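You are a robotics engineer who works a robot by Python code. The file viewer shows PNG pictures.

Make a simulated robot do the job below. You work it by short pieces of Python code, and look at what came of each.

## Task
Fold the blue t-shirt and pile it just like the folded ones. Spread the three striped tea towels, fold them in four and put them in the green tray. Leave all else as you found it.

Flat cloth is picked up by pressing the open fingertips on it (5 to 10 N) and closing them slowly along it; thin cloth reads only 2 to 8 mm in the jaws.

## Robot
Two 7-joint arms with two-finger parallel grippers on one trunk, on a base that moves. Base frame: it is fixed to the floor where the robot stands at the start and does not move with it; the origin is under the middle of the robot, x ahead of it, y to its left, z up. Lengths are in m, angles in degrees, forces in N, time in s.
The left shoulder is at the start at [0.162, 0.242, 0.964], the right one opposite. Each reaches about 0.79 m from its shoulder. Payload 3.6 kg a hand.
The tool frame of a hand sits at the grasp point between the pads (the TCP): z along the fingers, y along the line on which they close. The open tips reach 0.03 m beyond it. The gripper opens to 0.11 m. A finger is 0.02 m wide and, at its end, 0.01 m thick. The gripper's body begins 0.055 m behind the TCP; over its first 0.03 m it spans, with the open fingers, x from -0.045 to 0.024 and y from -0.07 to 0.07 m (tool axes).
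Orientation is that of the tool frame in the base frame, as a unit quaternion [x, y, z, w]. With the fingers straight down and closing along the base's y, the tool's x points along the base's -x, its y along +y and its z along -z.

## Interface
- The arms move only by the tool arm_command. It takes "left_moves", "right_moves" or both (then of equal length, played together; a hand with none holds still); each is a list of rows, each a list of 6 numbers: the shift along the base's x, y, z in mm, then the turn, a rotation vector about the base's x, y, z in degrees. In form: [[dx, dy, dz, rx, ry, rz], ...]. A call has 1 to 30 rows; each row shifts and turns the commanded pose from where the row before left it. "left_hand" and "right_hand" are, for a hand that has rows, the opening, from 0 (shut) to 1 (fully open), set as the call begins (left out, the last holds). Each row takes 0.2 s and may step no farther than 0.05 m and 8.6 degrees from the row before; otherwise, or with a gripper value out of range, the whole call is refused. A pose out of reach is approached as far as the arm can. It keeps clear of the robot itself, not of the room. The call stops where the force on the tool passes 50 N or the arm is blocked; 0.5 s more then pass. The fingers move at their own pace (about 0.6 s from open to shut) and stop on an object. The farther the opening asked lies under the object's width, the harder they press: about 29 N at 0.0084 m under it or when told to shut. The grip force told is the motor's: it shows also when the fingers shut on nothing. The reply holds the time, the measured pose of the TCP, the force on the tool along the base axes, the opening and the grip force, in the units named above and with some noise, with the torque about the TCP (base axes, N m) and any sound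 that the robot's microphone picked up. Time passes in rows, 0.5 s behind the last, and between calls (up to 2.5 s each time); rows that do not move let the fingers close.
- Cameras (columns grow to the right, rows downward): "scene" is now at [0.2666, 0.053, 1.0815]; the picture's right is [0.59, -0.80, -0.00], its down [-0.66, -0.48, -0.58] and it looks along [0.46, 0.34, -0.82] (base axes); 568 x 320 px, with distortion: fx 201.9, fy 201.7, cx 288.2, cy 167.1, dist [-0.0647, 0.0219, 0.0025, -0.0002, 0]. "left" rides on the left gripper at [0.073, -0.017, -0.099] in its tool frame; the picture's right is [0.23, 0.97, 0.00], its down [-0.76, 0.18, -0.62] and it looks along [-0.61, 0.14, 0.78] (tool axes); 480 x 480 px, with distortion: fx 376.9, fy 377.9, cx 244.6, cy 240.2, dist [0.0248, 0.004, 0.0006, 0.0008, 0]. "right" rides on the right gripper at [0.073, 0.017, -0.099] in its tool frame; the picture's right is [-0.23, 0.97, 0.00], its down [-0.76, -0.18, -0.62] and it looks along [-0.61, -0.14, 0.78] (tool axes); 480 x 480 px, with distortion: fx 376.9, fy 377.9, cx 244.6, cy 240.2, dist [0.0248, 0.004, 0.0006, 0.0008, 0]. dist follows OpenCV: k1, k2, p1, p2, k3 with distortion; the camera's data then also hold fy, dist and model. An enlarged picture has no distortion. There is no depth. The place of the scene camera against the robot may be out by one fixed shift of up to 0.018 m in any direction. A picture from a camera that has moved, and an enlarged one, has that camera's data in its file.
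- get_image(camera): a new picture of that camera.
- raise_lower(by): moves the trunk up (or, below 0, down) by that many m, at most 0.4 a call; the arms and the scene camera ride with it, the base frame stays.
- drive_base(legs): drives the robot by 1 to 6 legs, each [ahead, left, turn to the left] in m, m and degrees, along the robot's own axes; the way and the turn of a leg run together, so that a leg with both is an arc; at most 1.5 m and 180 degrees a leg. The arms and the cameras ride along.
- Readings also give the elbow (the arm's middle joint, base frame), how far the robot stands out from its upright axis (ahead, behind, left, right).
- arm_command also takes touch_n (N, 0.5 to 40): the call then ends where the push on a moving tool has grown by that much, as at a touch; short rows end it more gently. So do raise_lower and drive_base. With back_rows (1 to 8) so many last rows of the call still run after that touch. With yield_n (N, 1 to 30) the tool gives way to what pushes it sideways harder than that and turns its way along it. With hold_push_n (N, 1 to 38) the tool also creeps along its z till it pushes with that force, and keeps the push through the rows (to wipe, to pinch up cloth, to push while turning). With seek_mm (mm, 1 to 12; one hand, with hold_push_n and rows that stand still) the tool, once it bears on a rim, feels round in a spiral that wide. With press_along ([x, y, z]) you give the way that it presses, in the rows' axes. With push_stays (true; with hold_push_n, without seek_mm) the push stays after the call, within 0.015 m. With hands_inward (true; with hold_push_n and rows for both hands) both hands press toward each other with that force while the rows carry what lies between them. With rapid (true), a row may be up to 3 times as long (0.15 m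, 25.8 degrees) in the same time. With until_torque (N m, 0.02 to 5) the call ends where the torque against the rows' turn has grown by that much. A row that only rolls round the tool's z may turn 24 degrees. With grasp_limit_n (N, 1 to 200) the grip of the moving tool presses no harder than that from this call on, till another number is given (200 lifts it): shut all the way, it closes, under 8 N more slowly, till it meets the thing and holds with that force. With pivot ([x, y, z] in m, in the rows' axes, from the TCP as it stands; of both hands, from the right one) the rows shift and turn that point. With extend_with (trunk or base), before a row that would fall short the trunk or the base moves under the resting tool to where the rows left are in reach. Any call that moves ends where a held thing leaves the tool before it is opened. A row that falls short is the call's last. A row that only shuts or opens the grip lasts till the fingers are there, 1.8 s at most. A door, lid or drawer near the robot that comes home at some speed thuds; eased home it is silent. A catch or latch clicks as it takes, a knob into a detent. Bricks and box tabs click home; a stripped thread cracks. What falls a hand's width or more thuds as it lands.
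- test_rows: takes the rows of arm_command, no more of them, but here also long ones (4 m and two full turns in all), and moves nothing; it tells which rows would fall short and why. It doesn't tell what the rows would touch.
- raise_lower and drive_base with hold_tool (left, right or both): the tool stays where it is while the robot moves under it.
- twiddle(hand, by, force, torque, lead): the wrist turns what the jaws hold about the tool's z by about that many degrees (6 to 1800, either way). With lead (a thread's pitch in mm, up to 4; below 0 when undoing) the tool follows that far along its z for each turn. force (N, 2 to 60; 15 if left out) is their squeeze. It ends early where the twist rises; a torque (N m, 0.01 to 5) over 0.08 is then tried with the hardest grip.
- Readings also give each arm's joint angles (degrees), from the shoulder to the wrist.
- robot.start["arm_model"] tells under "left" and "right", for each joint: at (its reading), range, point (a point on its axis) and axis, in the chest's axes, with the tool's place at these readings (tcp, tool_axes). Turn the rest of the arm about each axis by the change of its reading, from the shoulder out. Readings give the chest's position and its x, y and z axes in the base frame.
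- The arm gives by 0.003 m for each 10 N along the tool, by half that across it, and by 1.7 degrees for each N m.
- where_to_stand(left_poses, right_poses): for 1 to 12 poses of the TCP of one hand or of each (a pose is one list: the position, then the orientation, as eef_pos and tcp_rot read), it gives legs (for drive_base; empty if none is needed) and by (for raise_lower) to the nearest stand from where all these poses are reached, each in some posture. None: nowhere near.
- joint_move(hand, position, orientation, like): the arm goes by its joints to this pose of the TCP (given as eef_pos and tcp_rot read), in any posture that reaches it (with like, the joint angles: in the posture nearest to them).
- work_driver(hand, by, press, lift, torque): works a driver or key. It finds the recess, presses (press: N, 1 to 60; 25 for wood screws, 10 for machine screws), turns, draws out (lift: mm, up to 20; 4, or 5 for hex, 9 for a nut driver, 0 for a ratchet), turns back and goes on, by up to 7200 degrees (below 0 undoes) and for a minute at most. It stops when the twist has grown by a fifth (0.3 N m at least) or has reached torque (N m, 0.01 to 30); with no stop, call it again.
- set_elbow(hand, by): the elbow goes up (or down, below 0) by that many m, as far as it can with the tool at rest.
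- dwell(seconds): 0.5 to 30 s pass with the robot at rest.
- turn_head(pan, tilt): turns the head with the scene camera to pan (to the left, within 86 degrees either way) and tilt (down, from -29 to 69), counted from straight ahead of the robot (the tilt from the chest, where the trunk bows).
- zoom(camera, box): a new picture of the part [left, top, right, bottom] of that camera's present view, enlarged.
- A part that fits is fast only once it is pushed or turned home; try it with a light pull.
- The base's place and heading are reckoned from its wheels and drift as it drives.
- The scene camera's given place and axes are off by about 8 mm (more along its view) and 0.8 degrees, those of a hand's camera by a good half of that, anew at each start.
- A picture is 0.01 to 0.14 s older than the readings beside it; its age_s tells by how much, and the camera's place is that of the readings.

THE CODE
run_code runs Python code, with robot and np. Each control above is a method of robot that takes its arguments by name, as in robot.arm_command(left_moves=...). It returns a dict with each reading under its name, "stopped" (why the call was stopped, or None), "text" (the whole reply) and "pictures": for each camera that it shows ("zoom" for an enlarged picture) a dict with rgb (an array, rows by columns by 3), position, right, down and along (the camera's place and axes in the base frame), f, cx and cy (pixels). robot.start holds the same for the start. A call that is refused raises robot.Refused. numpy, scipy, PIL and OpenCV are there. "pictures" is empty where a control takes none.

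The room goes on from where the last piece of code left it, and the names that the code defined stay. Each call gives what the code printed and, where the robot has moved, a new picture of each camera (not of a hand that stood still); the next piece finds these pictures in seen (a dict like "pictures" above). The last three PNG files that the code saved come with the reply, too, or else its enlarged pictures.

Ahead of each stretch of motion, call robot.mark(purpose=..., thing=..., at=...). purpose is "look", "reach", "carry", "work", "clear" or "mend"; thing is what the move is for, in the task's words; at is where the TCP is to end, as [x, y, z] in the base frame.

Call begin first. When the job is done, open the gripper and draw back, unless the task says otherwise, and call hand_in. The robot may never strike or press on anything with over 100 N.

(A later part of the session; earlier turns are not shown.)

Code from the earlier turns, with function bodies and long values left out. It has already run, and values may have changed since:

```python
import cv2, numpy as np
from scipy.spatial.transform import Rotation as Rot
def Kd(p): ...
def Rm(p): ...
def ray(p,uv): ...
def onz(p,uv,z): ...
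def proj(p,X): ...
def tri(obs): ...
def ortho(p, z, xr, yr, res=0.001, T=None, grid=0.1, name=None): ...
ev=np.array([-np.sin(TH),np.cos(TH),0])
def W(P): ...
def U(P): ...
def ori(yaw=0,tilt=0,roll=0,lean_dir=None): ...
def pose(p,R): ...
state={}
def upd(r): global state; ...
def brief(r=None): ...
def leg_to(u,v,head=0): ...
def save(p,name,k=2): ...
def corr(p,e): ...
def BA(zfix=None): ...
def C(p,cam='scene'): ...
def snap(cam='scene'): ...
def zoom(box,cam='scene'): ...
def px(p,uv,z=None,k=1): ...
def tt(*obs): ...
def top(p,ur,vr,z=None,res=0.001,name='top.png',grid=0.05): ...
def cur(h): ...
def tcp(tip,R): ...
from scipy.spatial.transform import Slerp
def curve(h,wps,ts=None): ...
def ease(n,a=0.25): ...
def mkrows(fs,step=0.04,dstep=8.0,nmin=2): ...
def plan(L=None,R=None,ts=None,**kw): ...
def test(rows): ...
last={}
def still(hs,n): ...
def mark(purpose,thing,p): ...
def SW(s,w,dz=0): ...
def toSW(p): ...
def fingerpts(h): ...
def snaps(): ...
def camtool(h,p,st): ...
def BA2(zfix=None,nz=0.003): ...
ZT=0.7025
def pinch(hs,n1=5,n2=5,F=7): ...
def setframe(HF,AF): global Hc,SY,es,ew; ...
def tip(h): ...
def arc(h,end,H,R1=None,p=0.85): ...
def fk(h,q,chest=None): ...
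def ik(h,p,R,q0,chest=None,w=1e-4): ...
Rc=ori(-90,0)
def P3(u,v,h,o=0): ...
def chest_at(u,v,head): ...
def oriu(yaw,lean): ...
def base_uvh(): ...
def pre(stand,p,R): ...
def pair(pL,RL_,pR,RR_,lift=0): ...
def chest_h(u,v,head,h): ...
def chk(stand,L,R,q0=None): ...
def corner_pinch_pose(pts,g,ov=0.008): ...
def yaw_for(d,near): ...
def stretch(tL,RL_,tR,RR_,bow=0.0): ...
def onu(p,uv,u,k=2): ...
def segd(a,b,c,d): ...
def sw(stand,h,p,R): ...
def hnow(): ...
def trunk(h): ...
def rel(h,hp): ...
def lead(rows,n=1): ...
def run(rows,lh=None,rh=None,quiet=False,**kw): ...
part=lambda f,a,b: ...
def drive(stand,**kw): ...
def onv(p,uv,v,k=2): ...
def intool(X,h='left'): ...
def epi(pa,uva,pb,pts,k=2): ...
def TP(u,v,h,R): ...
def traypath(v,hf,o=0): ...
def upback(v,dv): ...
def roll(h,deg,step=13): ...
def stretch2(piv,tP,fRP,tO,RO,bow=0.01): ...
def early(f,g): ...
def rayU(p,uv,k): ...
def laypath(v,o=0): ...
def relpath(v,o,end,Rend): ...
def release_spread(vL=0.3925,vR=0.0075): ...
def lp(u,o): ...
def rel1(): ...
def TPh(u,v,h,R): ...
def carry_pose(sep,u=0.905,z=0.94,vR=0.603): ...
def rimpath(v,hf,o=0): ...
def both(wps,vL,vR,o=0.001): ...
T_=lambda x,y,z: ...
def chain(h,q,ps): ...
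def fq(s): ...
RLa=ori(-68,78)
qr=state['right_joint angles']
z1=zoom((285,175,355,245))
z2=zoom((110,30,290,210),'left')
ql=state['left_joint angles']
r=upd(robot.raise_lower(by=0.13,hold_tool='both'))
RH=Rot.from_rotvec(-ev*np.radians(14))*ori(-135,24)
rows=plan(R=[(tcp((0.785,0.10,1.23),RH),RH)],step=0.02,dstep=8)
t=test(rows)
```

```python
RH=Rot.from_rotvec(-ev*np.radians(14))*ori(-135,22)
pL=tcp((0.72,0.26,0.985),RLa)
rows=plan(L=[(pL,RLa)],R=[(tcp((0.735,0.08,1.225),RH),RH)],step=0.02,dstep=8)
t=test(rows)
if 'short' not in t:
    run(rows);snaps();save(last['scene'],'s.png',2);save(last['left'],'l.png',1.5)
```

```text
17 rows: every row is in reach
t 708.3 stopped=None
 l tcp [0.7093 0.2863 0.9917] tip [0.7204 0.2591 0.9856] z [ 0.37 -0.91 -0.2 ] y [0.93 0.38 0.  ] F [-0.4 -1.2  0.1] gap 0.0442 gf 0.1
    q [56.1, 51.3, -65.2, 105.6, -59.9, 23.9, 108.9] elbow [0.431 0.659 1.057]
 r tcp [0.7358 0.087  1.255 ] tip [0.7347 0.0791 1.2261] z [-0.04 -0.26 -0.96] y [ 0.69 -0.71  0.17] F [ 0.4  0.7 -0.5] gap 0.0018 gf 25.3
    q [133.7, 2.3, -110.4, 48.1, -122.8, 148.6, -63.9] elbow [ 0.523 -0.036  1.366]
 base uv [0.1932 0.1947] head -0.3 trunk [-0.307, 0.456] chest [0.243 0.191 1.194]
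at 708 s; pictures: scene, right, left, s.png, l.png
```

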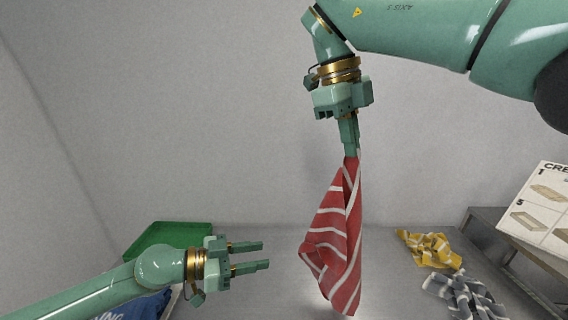

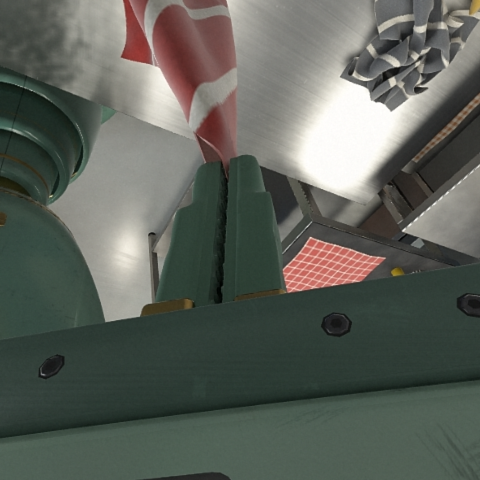

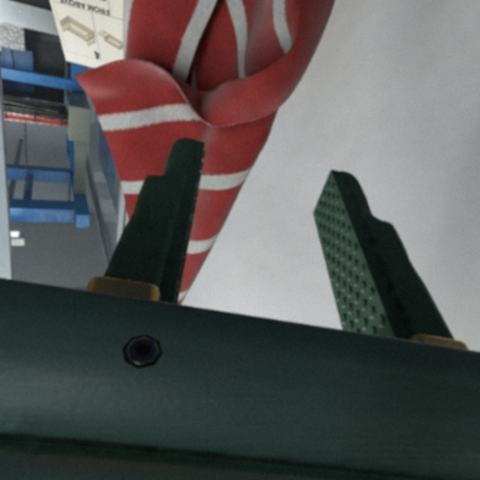

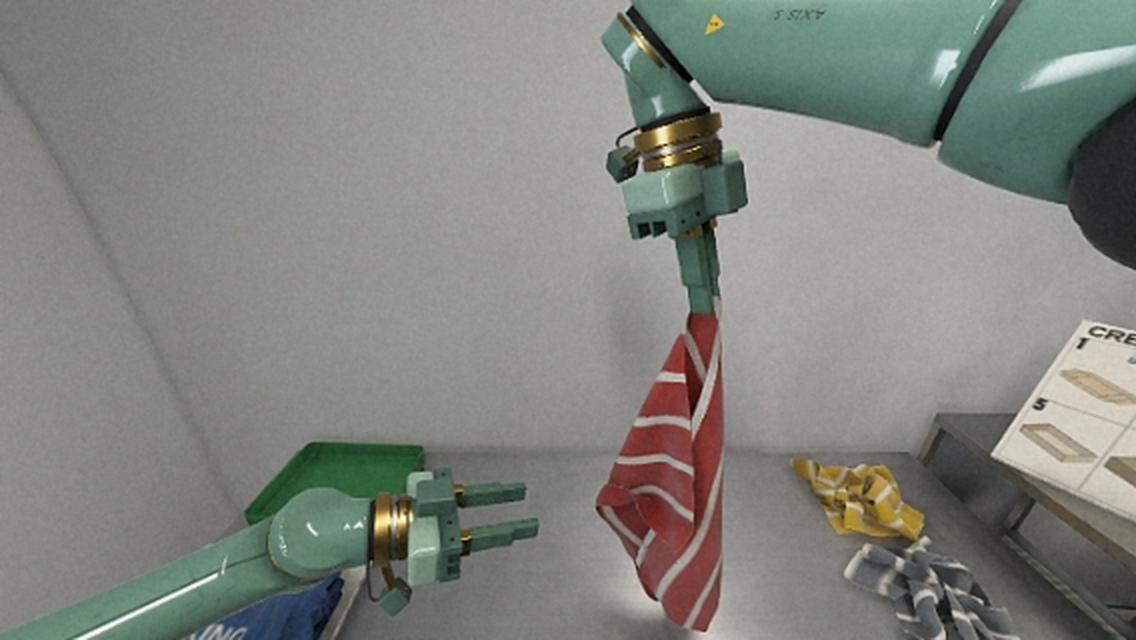

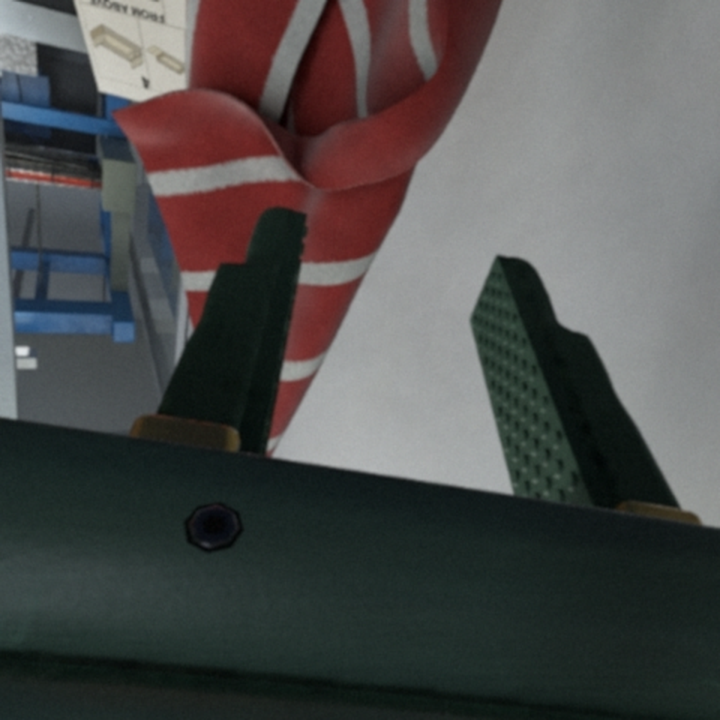

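```python
rows=roll('right',105,step=12)
t=test(rows)
if 'short' not in t:
    run(rows);r=upd(robot.dwell(seconds=1.0));snaps();save(last['scene'],'s.png',2);save(last['left'],'l.png',1.5)
```

```text
12 rows: every row is in reach
t 713.8 stopped=None
 l tcp [0.7094 0.2867 0.9917] tip [0.7205 0.2595 0.9856] z [ 0.37 -0.91 -0.2 ] y [0.93 0.38 0.  ] F [-0.3 -1.   0.2] gap 0.0442 gf 0.0
    q [56.4, 51.5, -65.3, 105.9, -60.0, 23.7, 109.3] elbow [0.432 0.66  1.056]
 r tcp [0.7357 0.0877 1.2542] tip [0.7345 0.0797 1.2253] z [-0.04 -0.27 -0.96] y [-0.88 -0.45  0.16] F [ 0.8  0.6 -0.4] gap 0.0018 gf 25.4
    q [133.6, 2.3, -109.8, 48.0, -124.3, 149.7, 40.6] elbow [ 0.523 -0.036  1.363]
 base uv [0.1932 0.1947] head -0.3 trunk [-0.307, 0.456] chest [0.244 0.192 1.192]
at 715 s; pictures: scene, right, s.png, l.png
```

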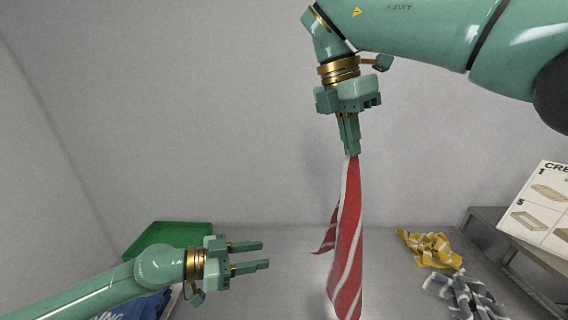

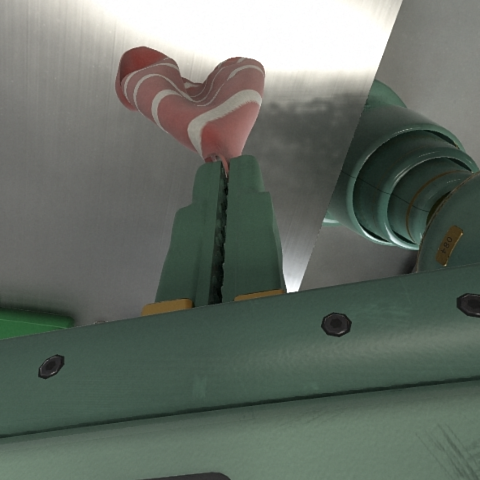

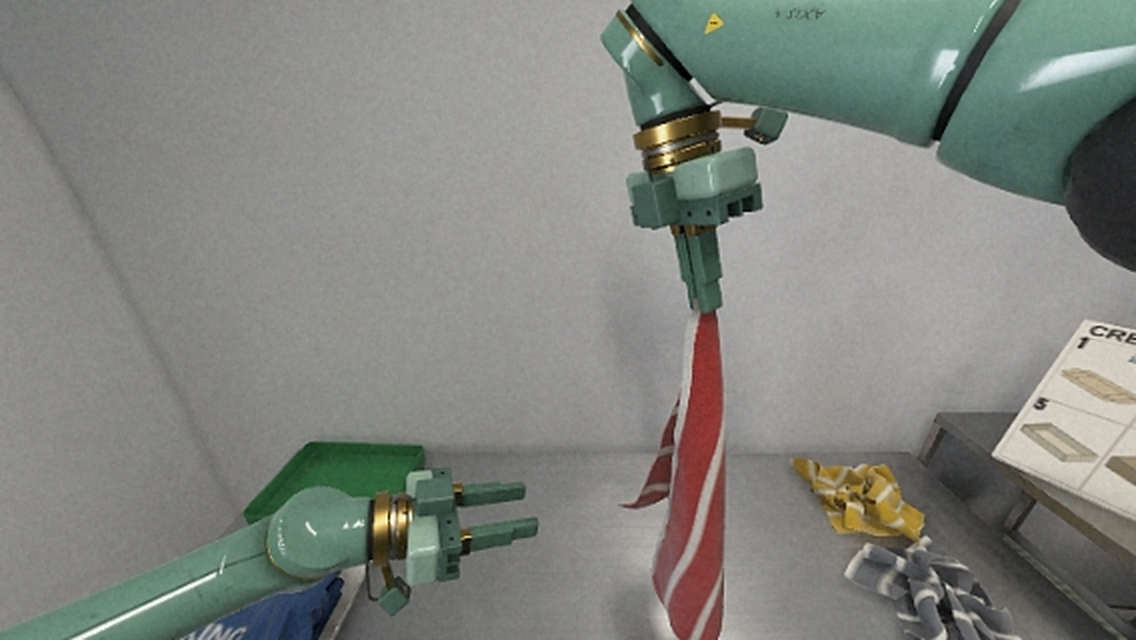

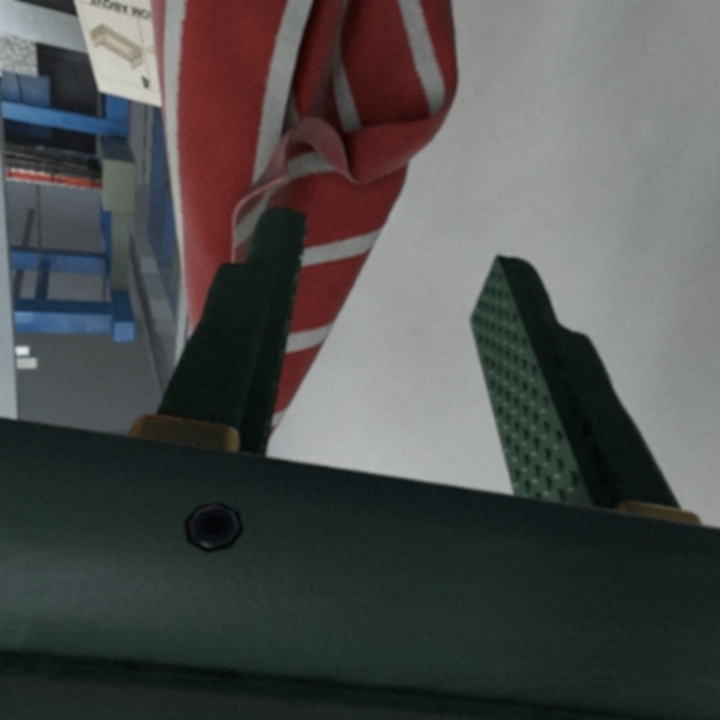

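```python
z1=zoom((295,205,355,270));z2=zoom((130,50,290,210),'left');save(z1,'z1.png',2);save(z2,'z2.png',1.6)
```

```text
at 717 s; pictures: z1.png, z2.png
```

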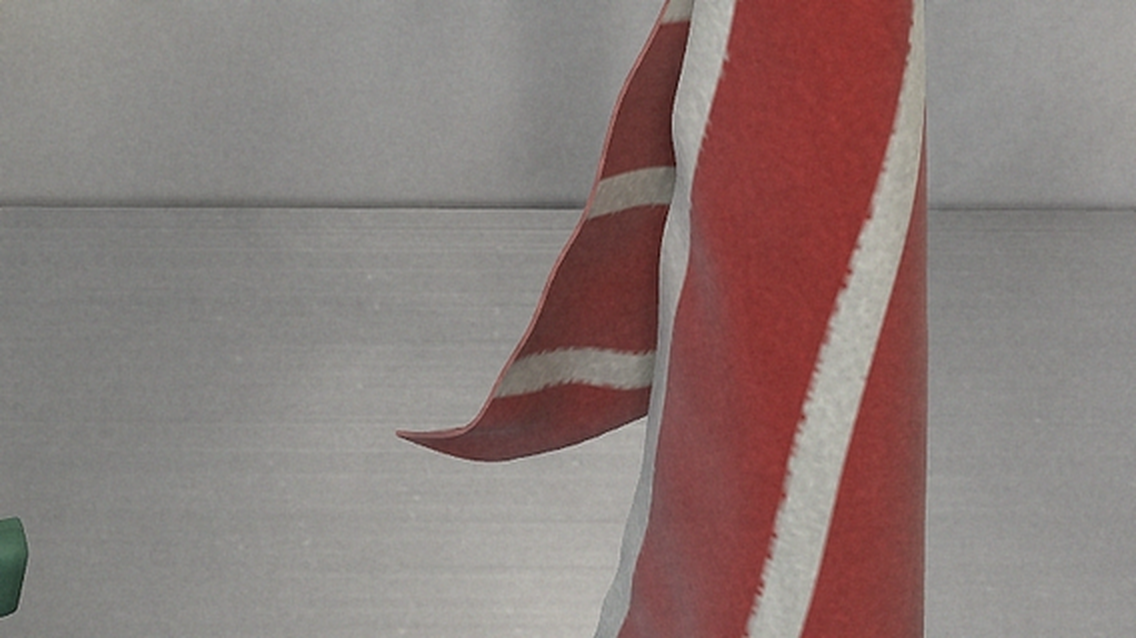

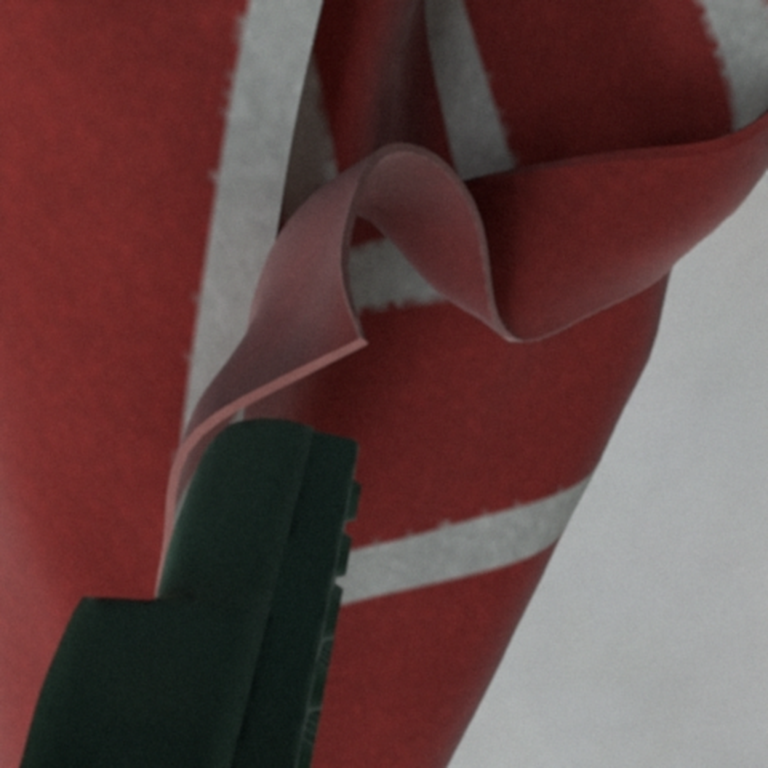

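```python
def ep(pa,uva,ka,pb,pts,kb):
    best=None;pts=np.array(pts,float)
    for i in range(len(pts)-1):
        for s in np.linspace(0,1,25):
            q=pts[i]*(1-s)+pts[i+1]*s;X,res=tt((pa,uva,ka),(pb,q,kb))
            if best is None or res[0]<best[1]: best=(X,res[0],q)
    return best
X,r=tt((z1,(397,433),2),(z2,(365,343),1.6));print('corner',X.round(4),r[0].round(4),intool(X).round(4))
for nm,uv,pts in[('sbend',(470,428),[(300,375),(230,410),(190,440),(172,490)]),('s1',(505,378),[(190,440),(172,490),(160,600)]),('l1',(490,461),[(365,343),(347,280),(352,215),(375,160),(410,146)]),('l2',(600,435),[(352,215),(375,160),(410,146),(460,180),(487,250)])]:
    X,r,q=ep(z1,uv,2,z2,pts,1.6);print(nm,X.round(4),round(r,4),q.round(),intool(X).round(4))
```

```text
corner [0.7343 0.1557 0.9867] 0.0006 [-0.0216 -0.0261  0.129 ]
sbend [0.7187 0.1406 1.0049] 0.0003 [190. 440.] [-0.0411 -0.0462  0.1332]
s1 [0.7197 0.1331 1.0191] 0.0 [168. 527.] [-0.0565 -0.0481  0.1376]
l1 [0.7412 0.1307 0.9689] 0.0 [372. 167.] [-0.0094 -0.0291  0.1578]
l2 [0.7511 0.1019 0.9693] 0.0015 [375. 160.] [-0.016  -0.0308  0.1875]
at 717 s; pictures: none, as the robot has not moved
```

```python
def mkR(z,y):
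    z=np.array(z,float);z/=np.linalg.norm(z);y=np.array(y,float);y-=z*(y@z);y/=np.linalg.norm(y);x=np.cross(y,z)
    return Rot.from_matrix(np.array([W(x),W(y),W(z)]).T)
RG=mkR((0.17,-0.89,-0.42),(0.93,0.0,0.37));zg=U(RG.apply([0,0,1]))
tg=np.array([0.7325,0.1318,0.9819])
rows=plan(L=[(tcp(tg-0.06*zg,RG),RG),(tcp(tg,RG),RG)],step=0.025,dstep=7)
t=test(rows)
if 'short' not in t:
    mark('mend','red tea towel',tcp(tg,RG))
    run(rows);z1=zoom((285,205,355,275));z2=zoom((140,60,400,320),'left');save(z1,'z1.png',2);save(z2,'z2.png',1.6)
```

```text
10 rows: every row is in reach
t 719.5 stopped=None
 l tcp [0.7272 0.1587 0.9947] tip [0.7325 0.1321 0.982 ] z [ 0.18 -0.89 -0.42] y [0.93 0.   0.38] F [-0.4 -1.   0.3] gap 0.0442 gf 0.1
    q [77.3, 30.5, -81.5, 92.6, -82.3, 33.7, 108.3] elbow [0.53  0.566 1.093]
 r tcp [0.7357 0.0876 1.2546] tip [0.7344 0.0796 1.2257] z [-0.04 -0.26 -0.96] y [-0.88 -0.45  0.16] F [ 0.6  0.8 -0.4] gap 0.0018 gf 25.6
    q [133.6, 2.2, -109.9, 47.8, -124.2, 149.8, 40.3] elbow [ 0.523 -0.036  1.363]
 base uv [0.1932 0.1947] head -0.3 trunk [-0.307, 0.456] chest [0.244 0.191 1.192]
at 720 s; pictures: scene, left, z1.png, z2.png
```

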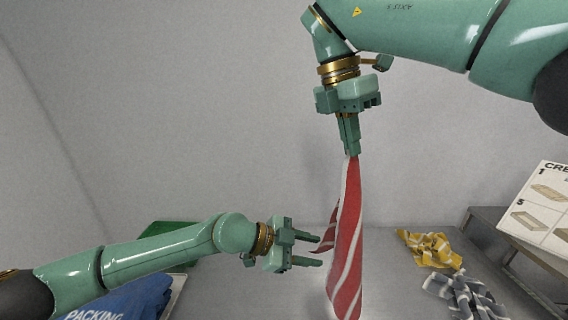

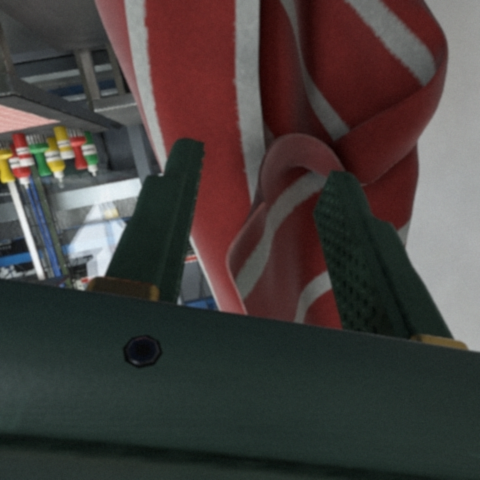

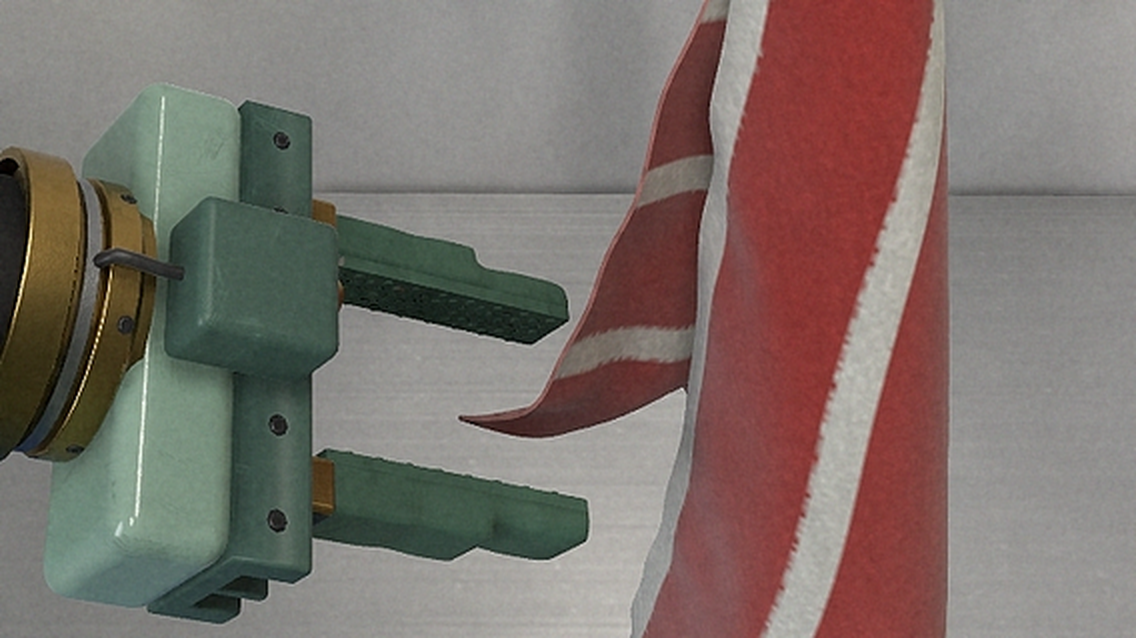

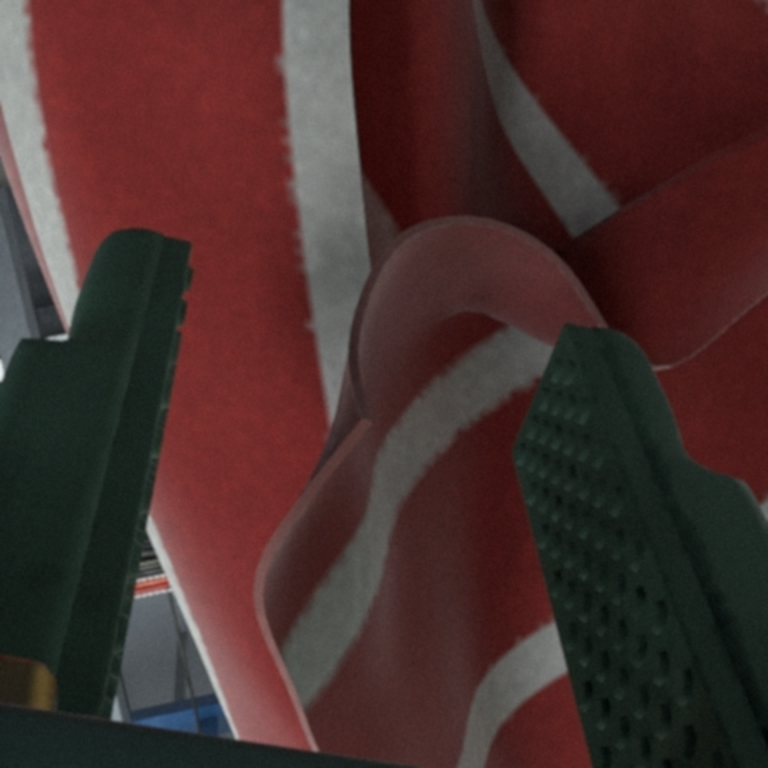

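```python
run(still(['left'],3),lh=0,grasp_limit_n=25)
if state['left_finger_gap']>0.0012:
    R28=oriu(-90,28)
    tL=np.array([0.89,0.327,1.14]);tR=np.array([0.89,0.061,1.14])
    sR=Slerp([0,1],Rot.concatenate([cur('right')[1],R28]))
    fL,fR=stretch2('right',tR,lambda t:sR(float(np.clip(t,0,1))),tL,R28,bow=0.008)
    rows=plan(L=fL,R=fR,step=0.03,dstep=8.5)
    t=test(rows)
    if 'short' not in t:
        mark('work','red tea towel',tcp(tL,R28))
        run(rows);snaps();save(last['scene'],'s.png',2);save(last['left'],'l.png',1.5);save(last['right'],'r.png',1.5)
```

```text
t 721.5 stopped=None
 l tcp [0.7274 0.1586 0.9948] tip [0.7326 0.132  0.982 ] z [ 0.17 -0.89 -0.43] y [0.93 0.   0.37] F [-0.4 -1.1  0. ] gap 0.0018 gf 26.6
    q [77.3, 30.4, -81.5, 92.6, -82.2, 33.8, 108.2] elbow [0.53  0.565 1.093]
 r tcp [0.7357 0.0876 1.2545] tip [0.7344 0.0796 1.2256] z [-0.04 -0.26 -0.96] y [-0.88 -0.45  0.16] F [ 0.6  1.  -0.4] gap 0.0018 gf 25.5
    q [133.6, 2.2, -109.9, 47.8, -124.2, 149.8, 40.3] elbow [ 0.523 -0.036  1.363]
 base uv [0.1932 0.1947] head -0.3 trunk [-0.307, 0.456] chest [0.244 0.191 1.192]
22 rows: every row is in reach
t 726.4 stopped=None
 l tcp [0.8761 0.3265 1.1661] tip [0.8901 0.3264 1.1396] z [ 0.47 -0.   -0.88] y [0.88 0.   0.47] F [ 0.7  0.1 -0.3] gap 0.0018 gf 26.9
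    q [122.1, 15.7, -108.2, 58.2, -107.4, 84.9, 107.7] elbow [0.549 0.49  1.307]
 r tcp [0.8759 0.0611 1.1667] tip [0.89   0.0611 1.1402] z [ 0.47  0.   -0.88] y [ 0.88 -0.    0.47] F [ 0.5  0.6 -0.3] gap 0.0018 gf 25.3
    q [120.2, 15.1, -103.9, 57.5, -112.3, 87.8, -72.9] elbow [ 0.551 -0.105  1.299]
 base uv [0.1932 0.1947] head -0.3 trunk [-0.307, 0.456] chest [0.244 0.191 1.192]
at 726 s; pictures: scene, right, left, s.png, l.png, r.png
```

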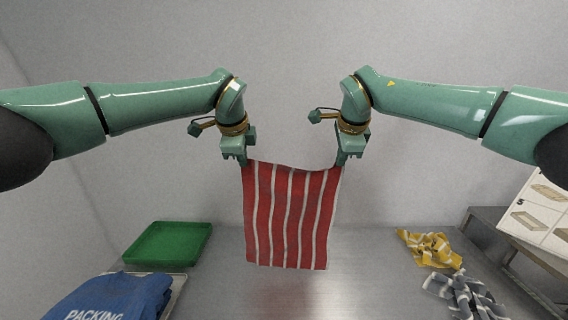

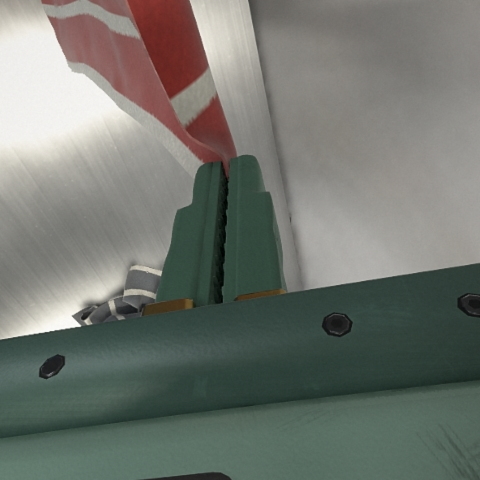

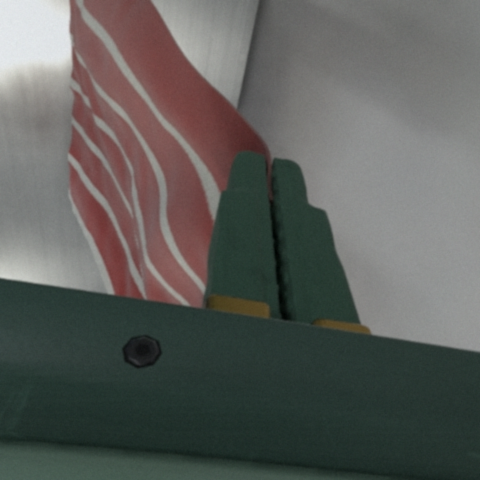

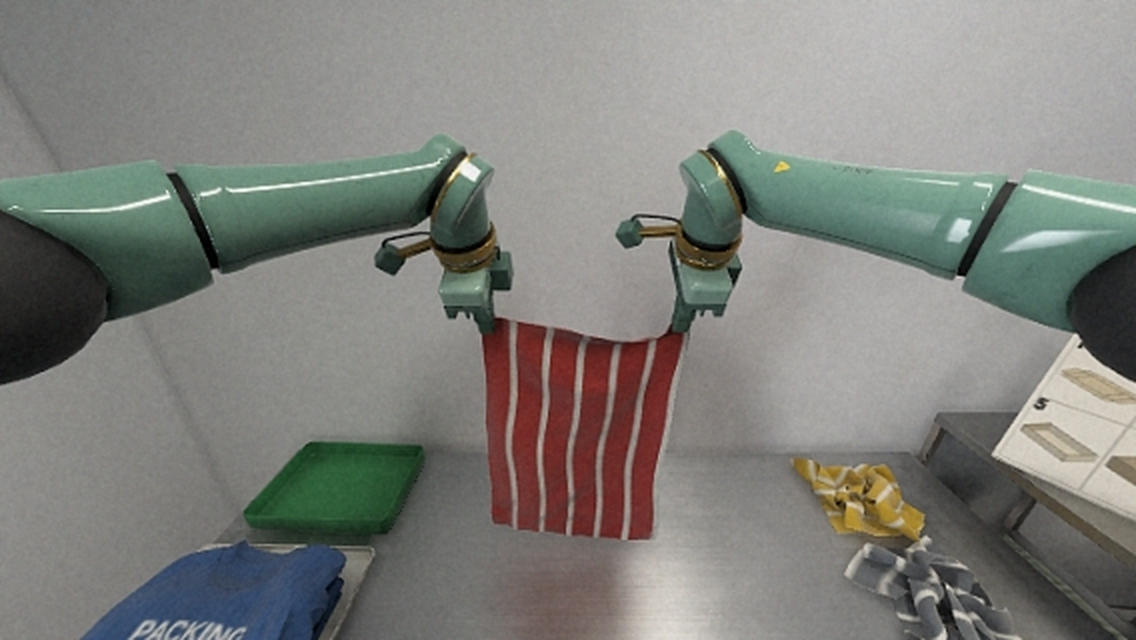

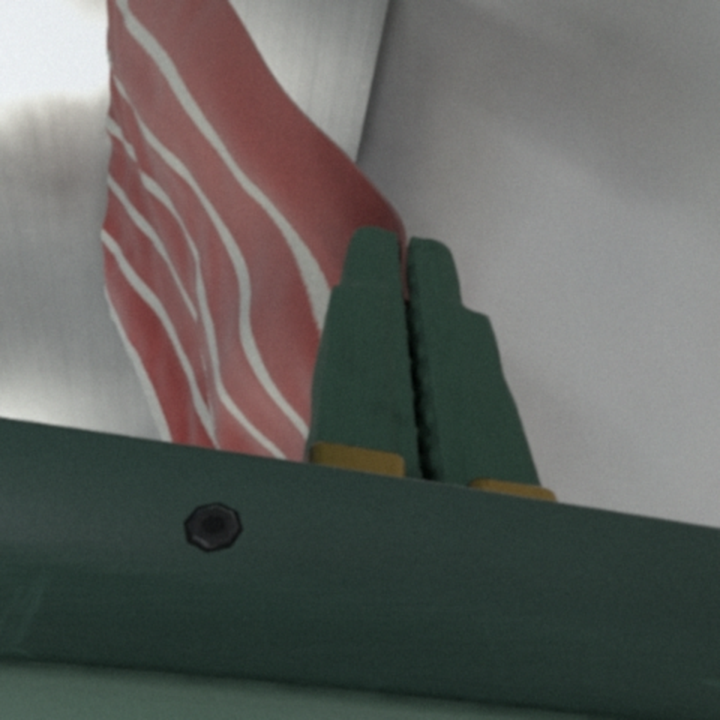

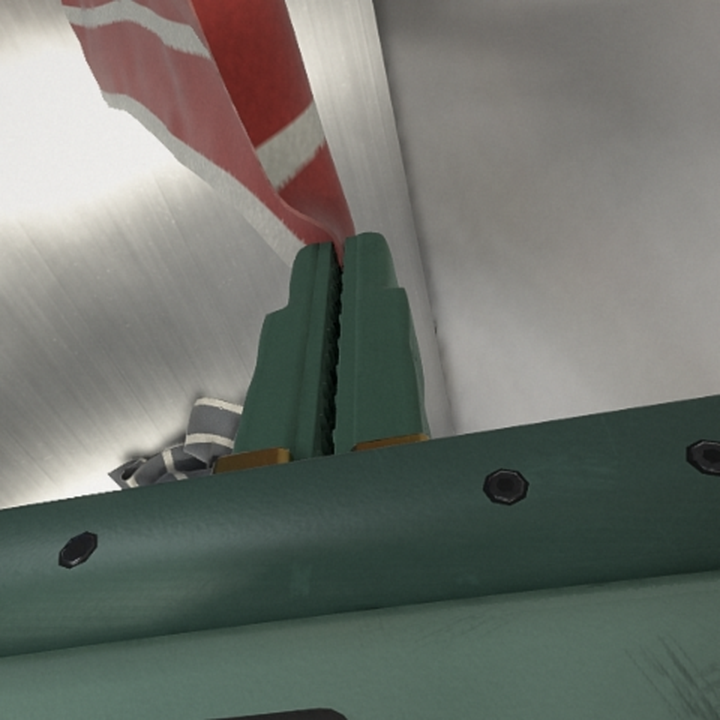

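```python
def laypath2(v,o=0):
    return [TP(0.905,v,0.41+o,oriu(-90,28)),TP(0.875,v,0.375+o,oriu(-90,27)),TP(0.81,v,0.32+o,oriu(-90,24)),TP(0.605,v,0.05+o,oriu(-90,12)),TP(0.55,v,0.012+o,oriu(-90,5))]
rows=plan(L=laypath2(0.331,0.001),R=laypath2(0.058),step=0.032)
t=test(rows)
if 'short' not in t:
    mark('work','red tea towel',laypath2(0.331)[-1][0])
    run(rows);upd(robot.turn_head(pan=0,tilt=58));snaps();save(last['scene'],'s.png',2);save(last['left'],'l.png',1.5);save(last['right'],'r.png',1.5)
```

```text
22 rows: every row is in reach
t 732.8 stopped=None
 l tcp [0.5467 0.331  0.746 ] tip [0.5494 0.3309 0.7161] z [ 0.09 -0.   -1.  ] y [ 1.   -0.    0.09] F [ 0.5 -1.1 -0.4] gap 0.0018 gf 26.6
    q [76.7, 33.4, -117.3, 112.5, -151.7, 75.3, 163.2] elbow [0.515 0.583 1.078]
 r tcp [0.547  0.0579 0.7447] tip [0.5496 0.058  0.7148] z [ 0.09  0.   -1.  ] y [1.   0.   0.09] F [0.6 2.  0.6] gap 0.0018 gf 25.3
    q [79.0, 30.9, -120.1, 111.5, -149.7, 73.1, -14.1] elbow [ 0.522 -0.189  1.085]
 base uv [0.1932 0.1947] head -0.3 trunk [-0.307, 0.456] chest [0.244 0.191 1.194]
at 734 s; pictures: scene, right, left, s.png, l.png, r.png
```

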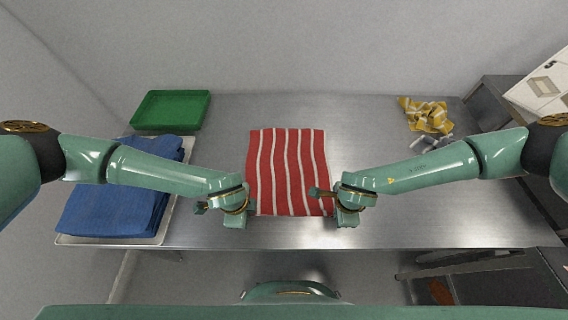

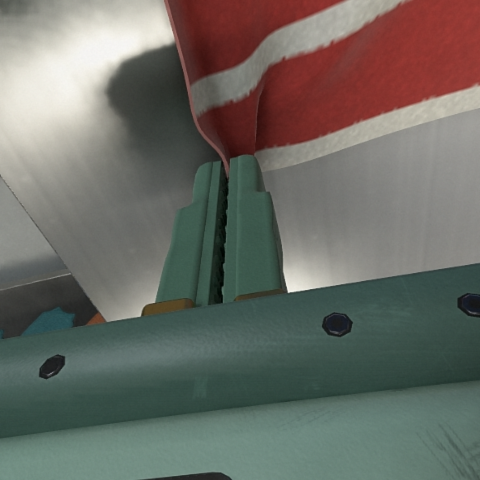

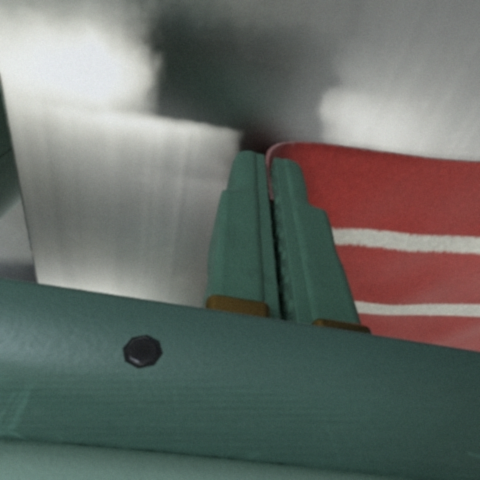

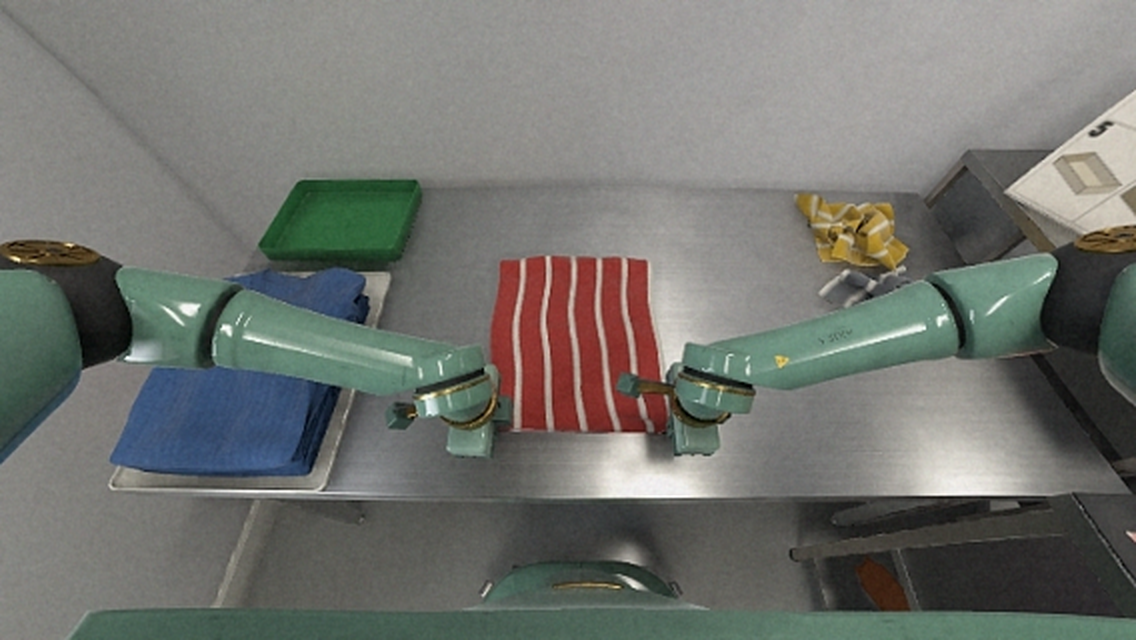

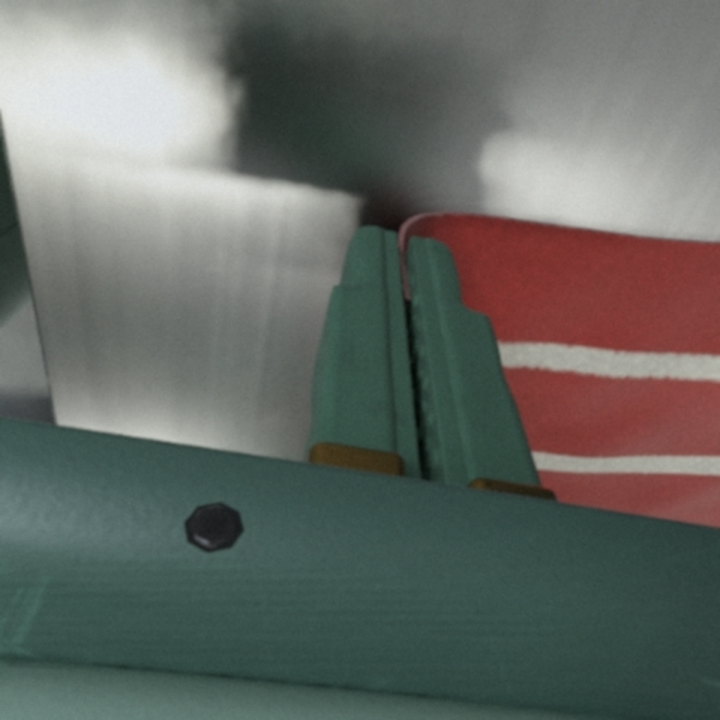

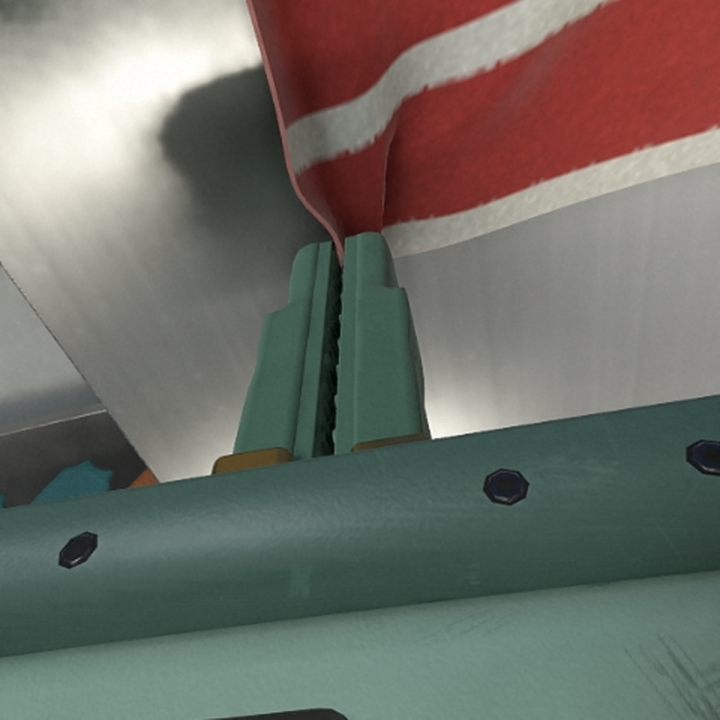

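```python
def relpath2(v,o,end,Rend,yaw=-90):
    return [TP(0.53,v,0.010+o,oriu(yaw,-4)),TP(0.505,v,0.011+o,oriu(yaw,-12)),TP(0.50,v,0.05+o,oriu(yaw,-12)),(end,Rend)]
eL=P3(0.715,0.385,0.07);eR=P3(0.715,0.005,0.07)
rows=lead(plan(L=relpath2(0.331,0.001,eL,ori(-90),-94),R=relpath2(0.058,0,eR,ori(-90)),ts=[0.18,0.35,0.5,1.0],step=0.045),2)
t=test(rows)
if 'short' not in t:
    mark('clear','red tea towel',eL)
    run(rows,lh=0.3,rh=0.3);snaps();z1=zoom((225,115,350,230));save(z1,'z1.png',2);top(z1,(0.48,0.98),(0.0,0.4),res=0.0006,z=ZT+0.002)
```

```text
18 rows: every row is in reach
t 738.5 stopped=None
 l tcp [0.7151 0.385  0.8022] tip [0.7148 0.3849 0.7722] z [-0.01 -0.   -1.  ] y [ 1.   -0.01 -0.01] F [-0.2 -0.3 -0.2] gap 0.0330 gf 0.0
    q [86.7, 31.1, -109.8, 80.3, -116.5, 74.7, 120.9] elbow [0.537 0.571 1.125]
 r tcp [0.7154 0.0048 0.8019] tip [0.7153 0.0048 0.7719] z [-0.01  0.   -1.  ] y [ 1.    0.   -0.01] F [0.5 0.3 0.1] gap 0.0330 gf 0.0
    q [87.9, 29.5, -111.9, 79.8, -114.7, 73.1, -57.4] elbow [ 0.54  -0.181  1.129]
 base uv [0.1932 0.1947] head -0.3 trunk [-0.307, 0.456] chest [0.243 0.191 1.194]
at 738 s; pictures: scene, right, left, z1.png, top.png
```

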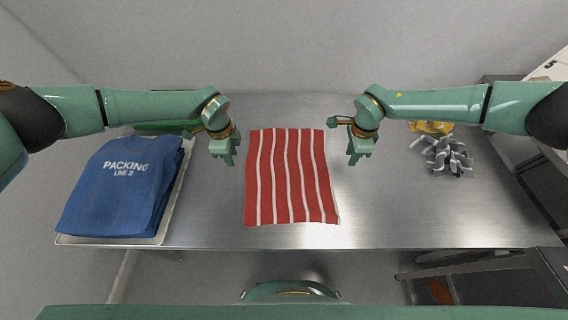

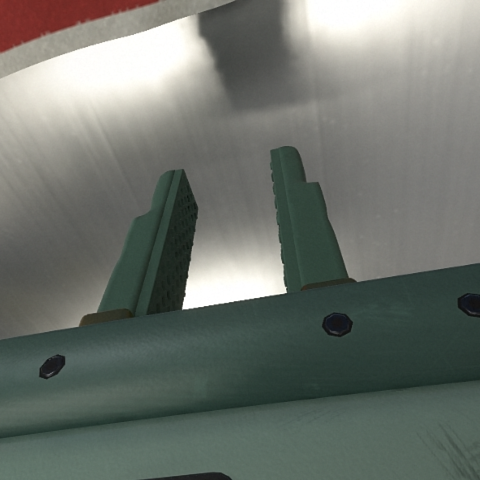

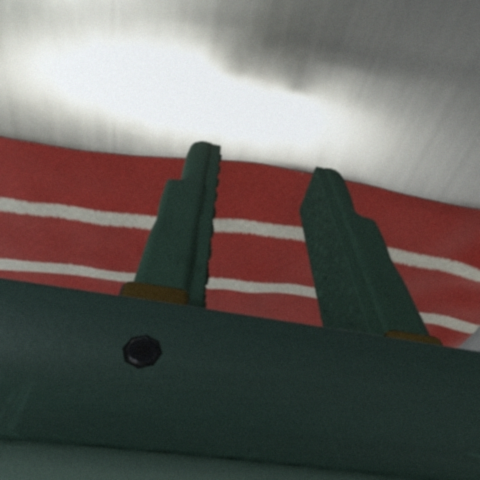

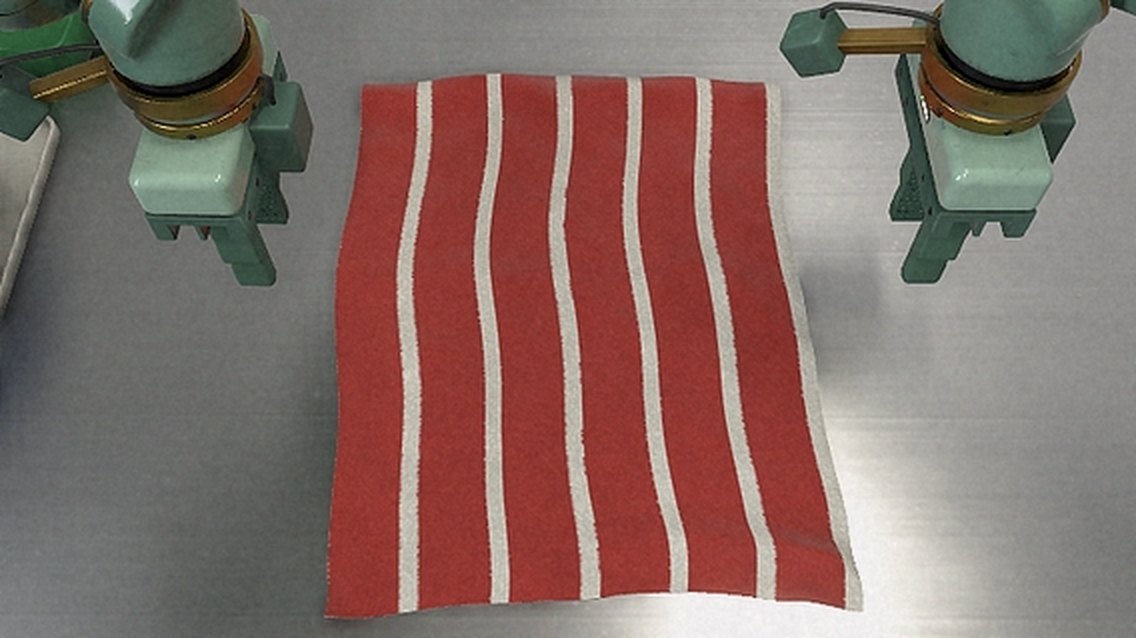

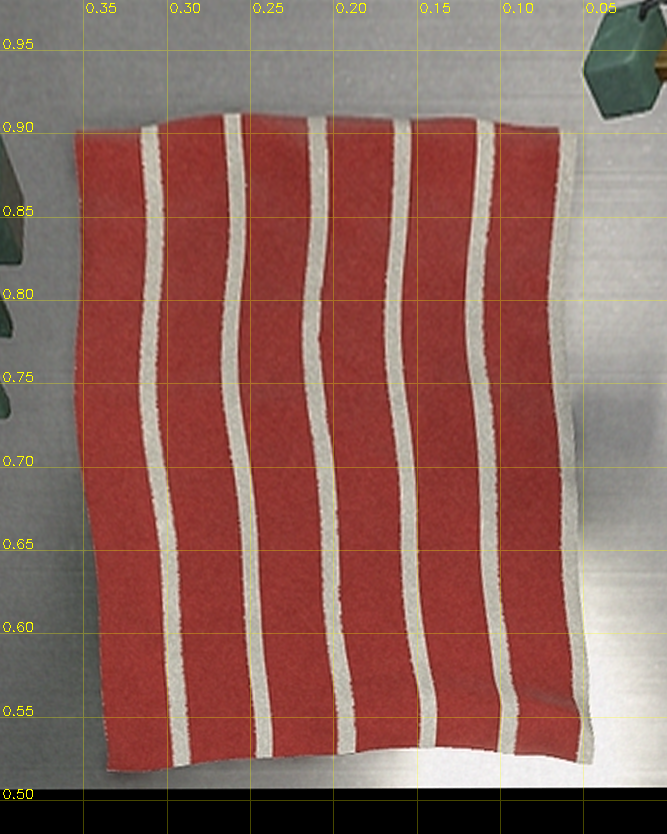

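```python
print('left near finger',px(z1,(258,286),0.7722,2).round(4),'expected',round(0.7148-0.0265,4),0.3849)
print('right near finger',px(z1,(920,282),0.7719,2).round(4),'expected',round(0.7153-0.0265,4),0.0048)
for uv in[(326,618),(408,612),(765,599),(862,610),(336,330),(803,330)]: print(px(z1,uv,ZT+0.002,2).round(4))
print([px(last['left'],uv,ZT+0.002).round(4) for uv in[(50,143),(260,163),(400,193)]],[px(last['right'],uv,ZT+0.002).round(4) for uv in[(20,70),(200,13)]])
```

```text
left near finger [0.6861 0.3812 0.7722] expected 0.6883 0.3849
right near finger [0.6898 0.0045 0.7719] expected 0.6888 0.0048
[0.5171 0.3349 0.7045]
[0.5205 0.2909 0.7045]
[0.5281 0.0972 0.7045]
[0.5223 0.0452 0.7045]
[0.6963 0.3505 0.7045]
[0.6969 0.0586 0.7045]
[array([0.6103, 0.3459, 0.7045]), array([0.7211, 0.3591, 0.7045]), array([0.8041, 0.3581, 0.7045])] [array([0.6168, 0.0505, 0.7045]), array([0.7105, 0.0546, 0.7045])]
at 738 s; pictures: none, as the robot has not moved
```

```python
g62=0.062/0.11
rows=plan(L=[(P3(0.727,0.349,0.025,0.001),Rc),(P3(0.728,0.345,0.004,0.001),Rc)],R=[(P3(0.729,0.062,0.025),Rc),(P3(0.730,0.068,0.004),Rc)],step=0.02)
t=test(rows)
if 'short' not in t:
    mark('reach','red tea towel',P3(0.728,0.345,0))
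    run(rows,lh=g62,rh=g62,quiet=True)
    mark('work','red tea towel',P3(0.728,0.345,0.205))
    pinch(['left','right'],4,5,5)
    z1=zoom((225,115,350,230));save(z1,'z1.png',2)
    if min(state['left_finger_gap'],state['right_finger_gap'])>0.0012:
        rows=plan(L=[(P3(0.728,0.345,0.06),Rc),(P3(0.735,0.344,0.205),Rc)],R=[(P3(0.730,0.068,0.06),Rc),(P3(0.735,0.067,0.205),Rc)],step=0.03)
        run(rows);snaps();z2=zoom((225,115,350,230));save(z2,'z2.png',2);save(last['left'],'l.png',1.5)
```

```text
7 rows: every row is in reach
push [([0.0, 0.8, 5.3], 0.7332), ([0.2, -0.3, 6.1], 0.732)]
t 744.4 stopped=None
 l tcp [0.728  0.3442 0.7332] tip [0.7282 0.3443 0.7032] z [ 0.01  0.   -1.  ] y [1.   0.   0.01] F [-0.8 -0.9  5.7] gap 0.0026 gf 28.7
    q [77.4, 19.2, -108.4, 62.7, -116.8, 69.3, 120.0] elbow [0.544 0.509 1.075]
 r tcp [0.7295 0.069  0.7321] tip [0.7297 0.0691 0.7021] z [ 0.  0. -1.] y [ 1. -0.  0.] F [1.3 1.7 5.1] gap 0.0099 gf 22.4
    q [78.0, 13.9, -110.6, 58.8, -113.8, 68.5, -59.0] elbow [ 0.549 -0.099  1.075]
 base uv [0.1932 0.1947] head -0.3 trunk [-0.307, 0.456] chest [0.243 0.191 1.193]
t 746.6 stopped=None
 l tcp [0.7346 0.3446 0.9358] tip [0.7347 0.3445 0.9058] z [ 0. -0. -1.] y [1. 0. 0.] F [ 0.1 -2.3 -0.4] gap 0.0026 gf 29.2
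    q [100.7, 28.8, -105.8, 84.7, -112.9, 90.0, 118.7] elbow [0.551 0.559 1.196]
 r tcp [0.7349 0.0666 0.9361] tip [0.7347 0.0665 0.9061] z [-0. -0. -1.] y [ 1. -0. -0.] F [ 0.4  3.1 -0.4] gap 0.0026 gf 28.9
    q [102.6, 23.2, -109.0, 81.9, -108.9, 88.0, -58.9] elbow [ 0.56  -0.149  1.205]
 base uv [0.1932 0.1947] head -0.3 trunk [-0.307, 0.456] chest [0.244 0.191 1.194]
at 747 s; pictures: scene, right, left, z1.png, z2.png, l.png
```

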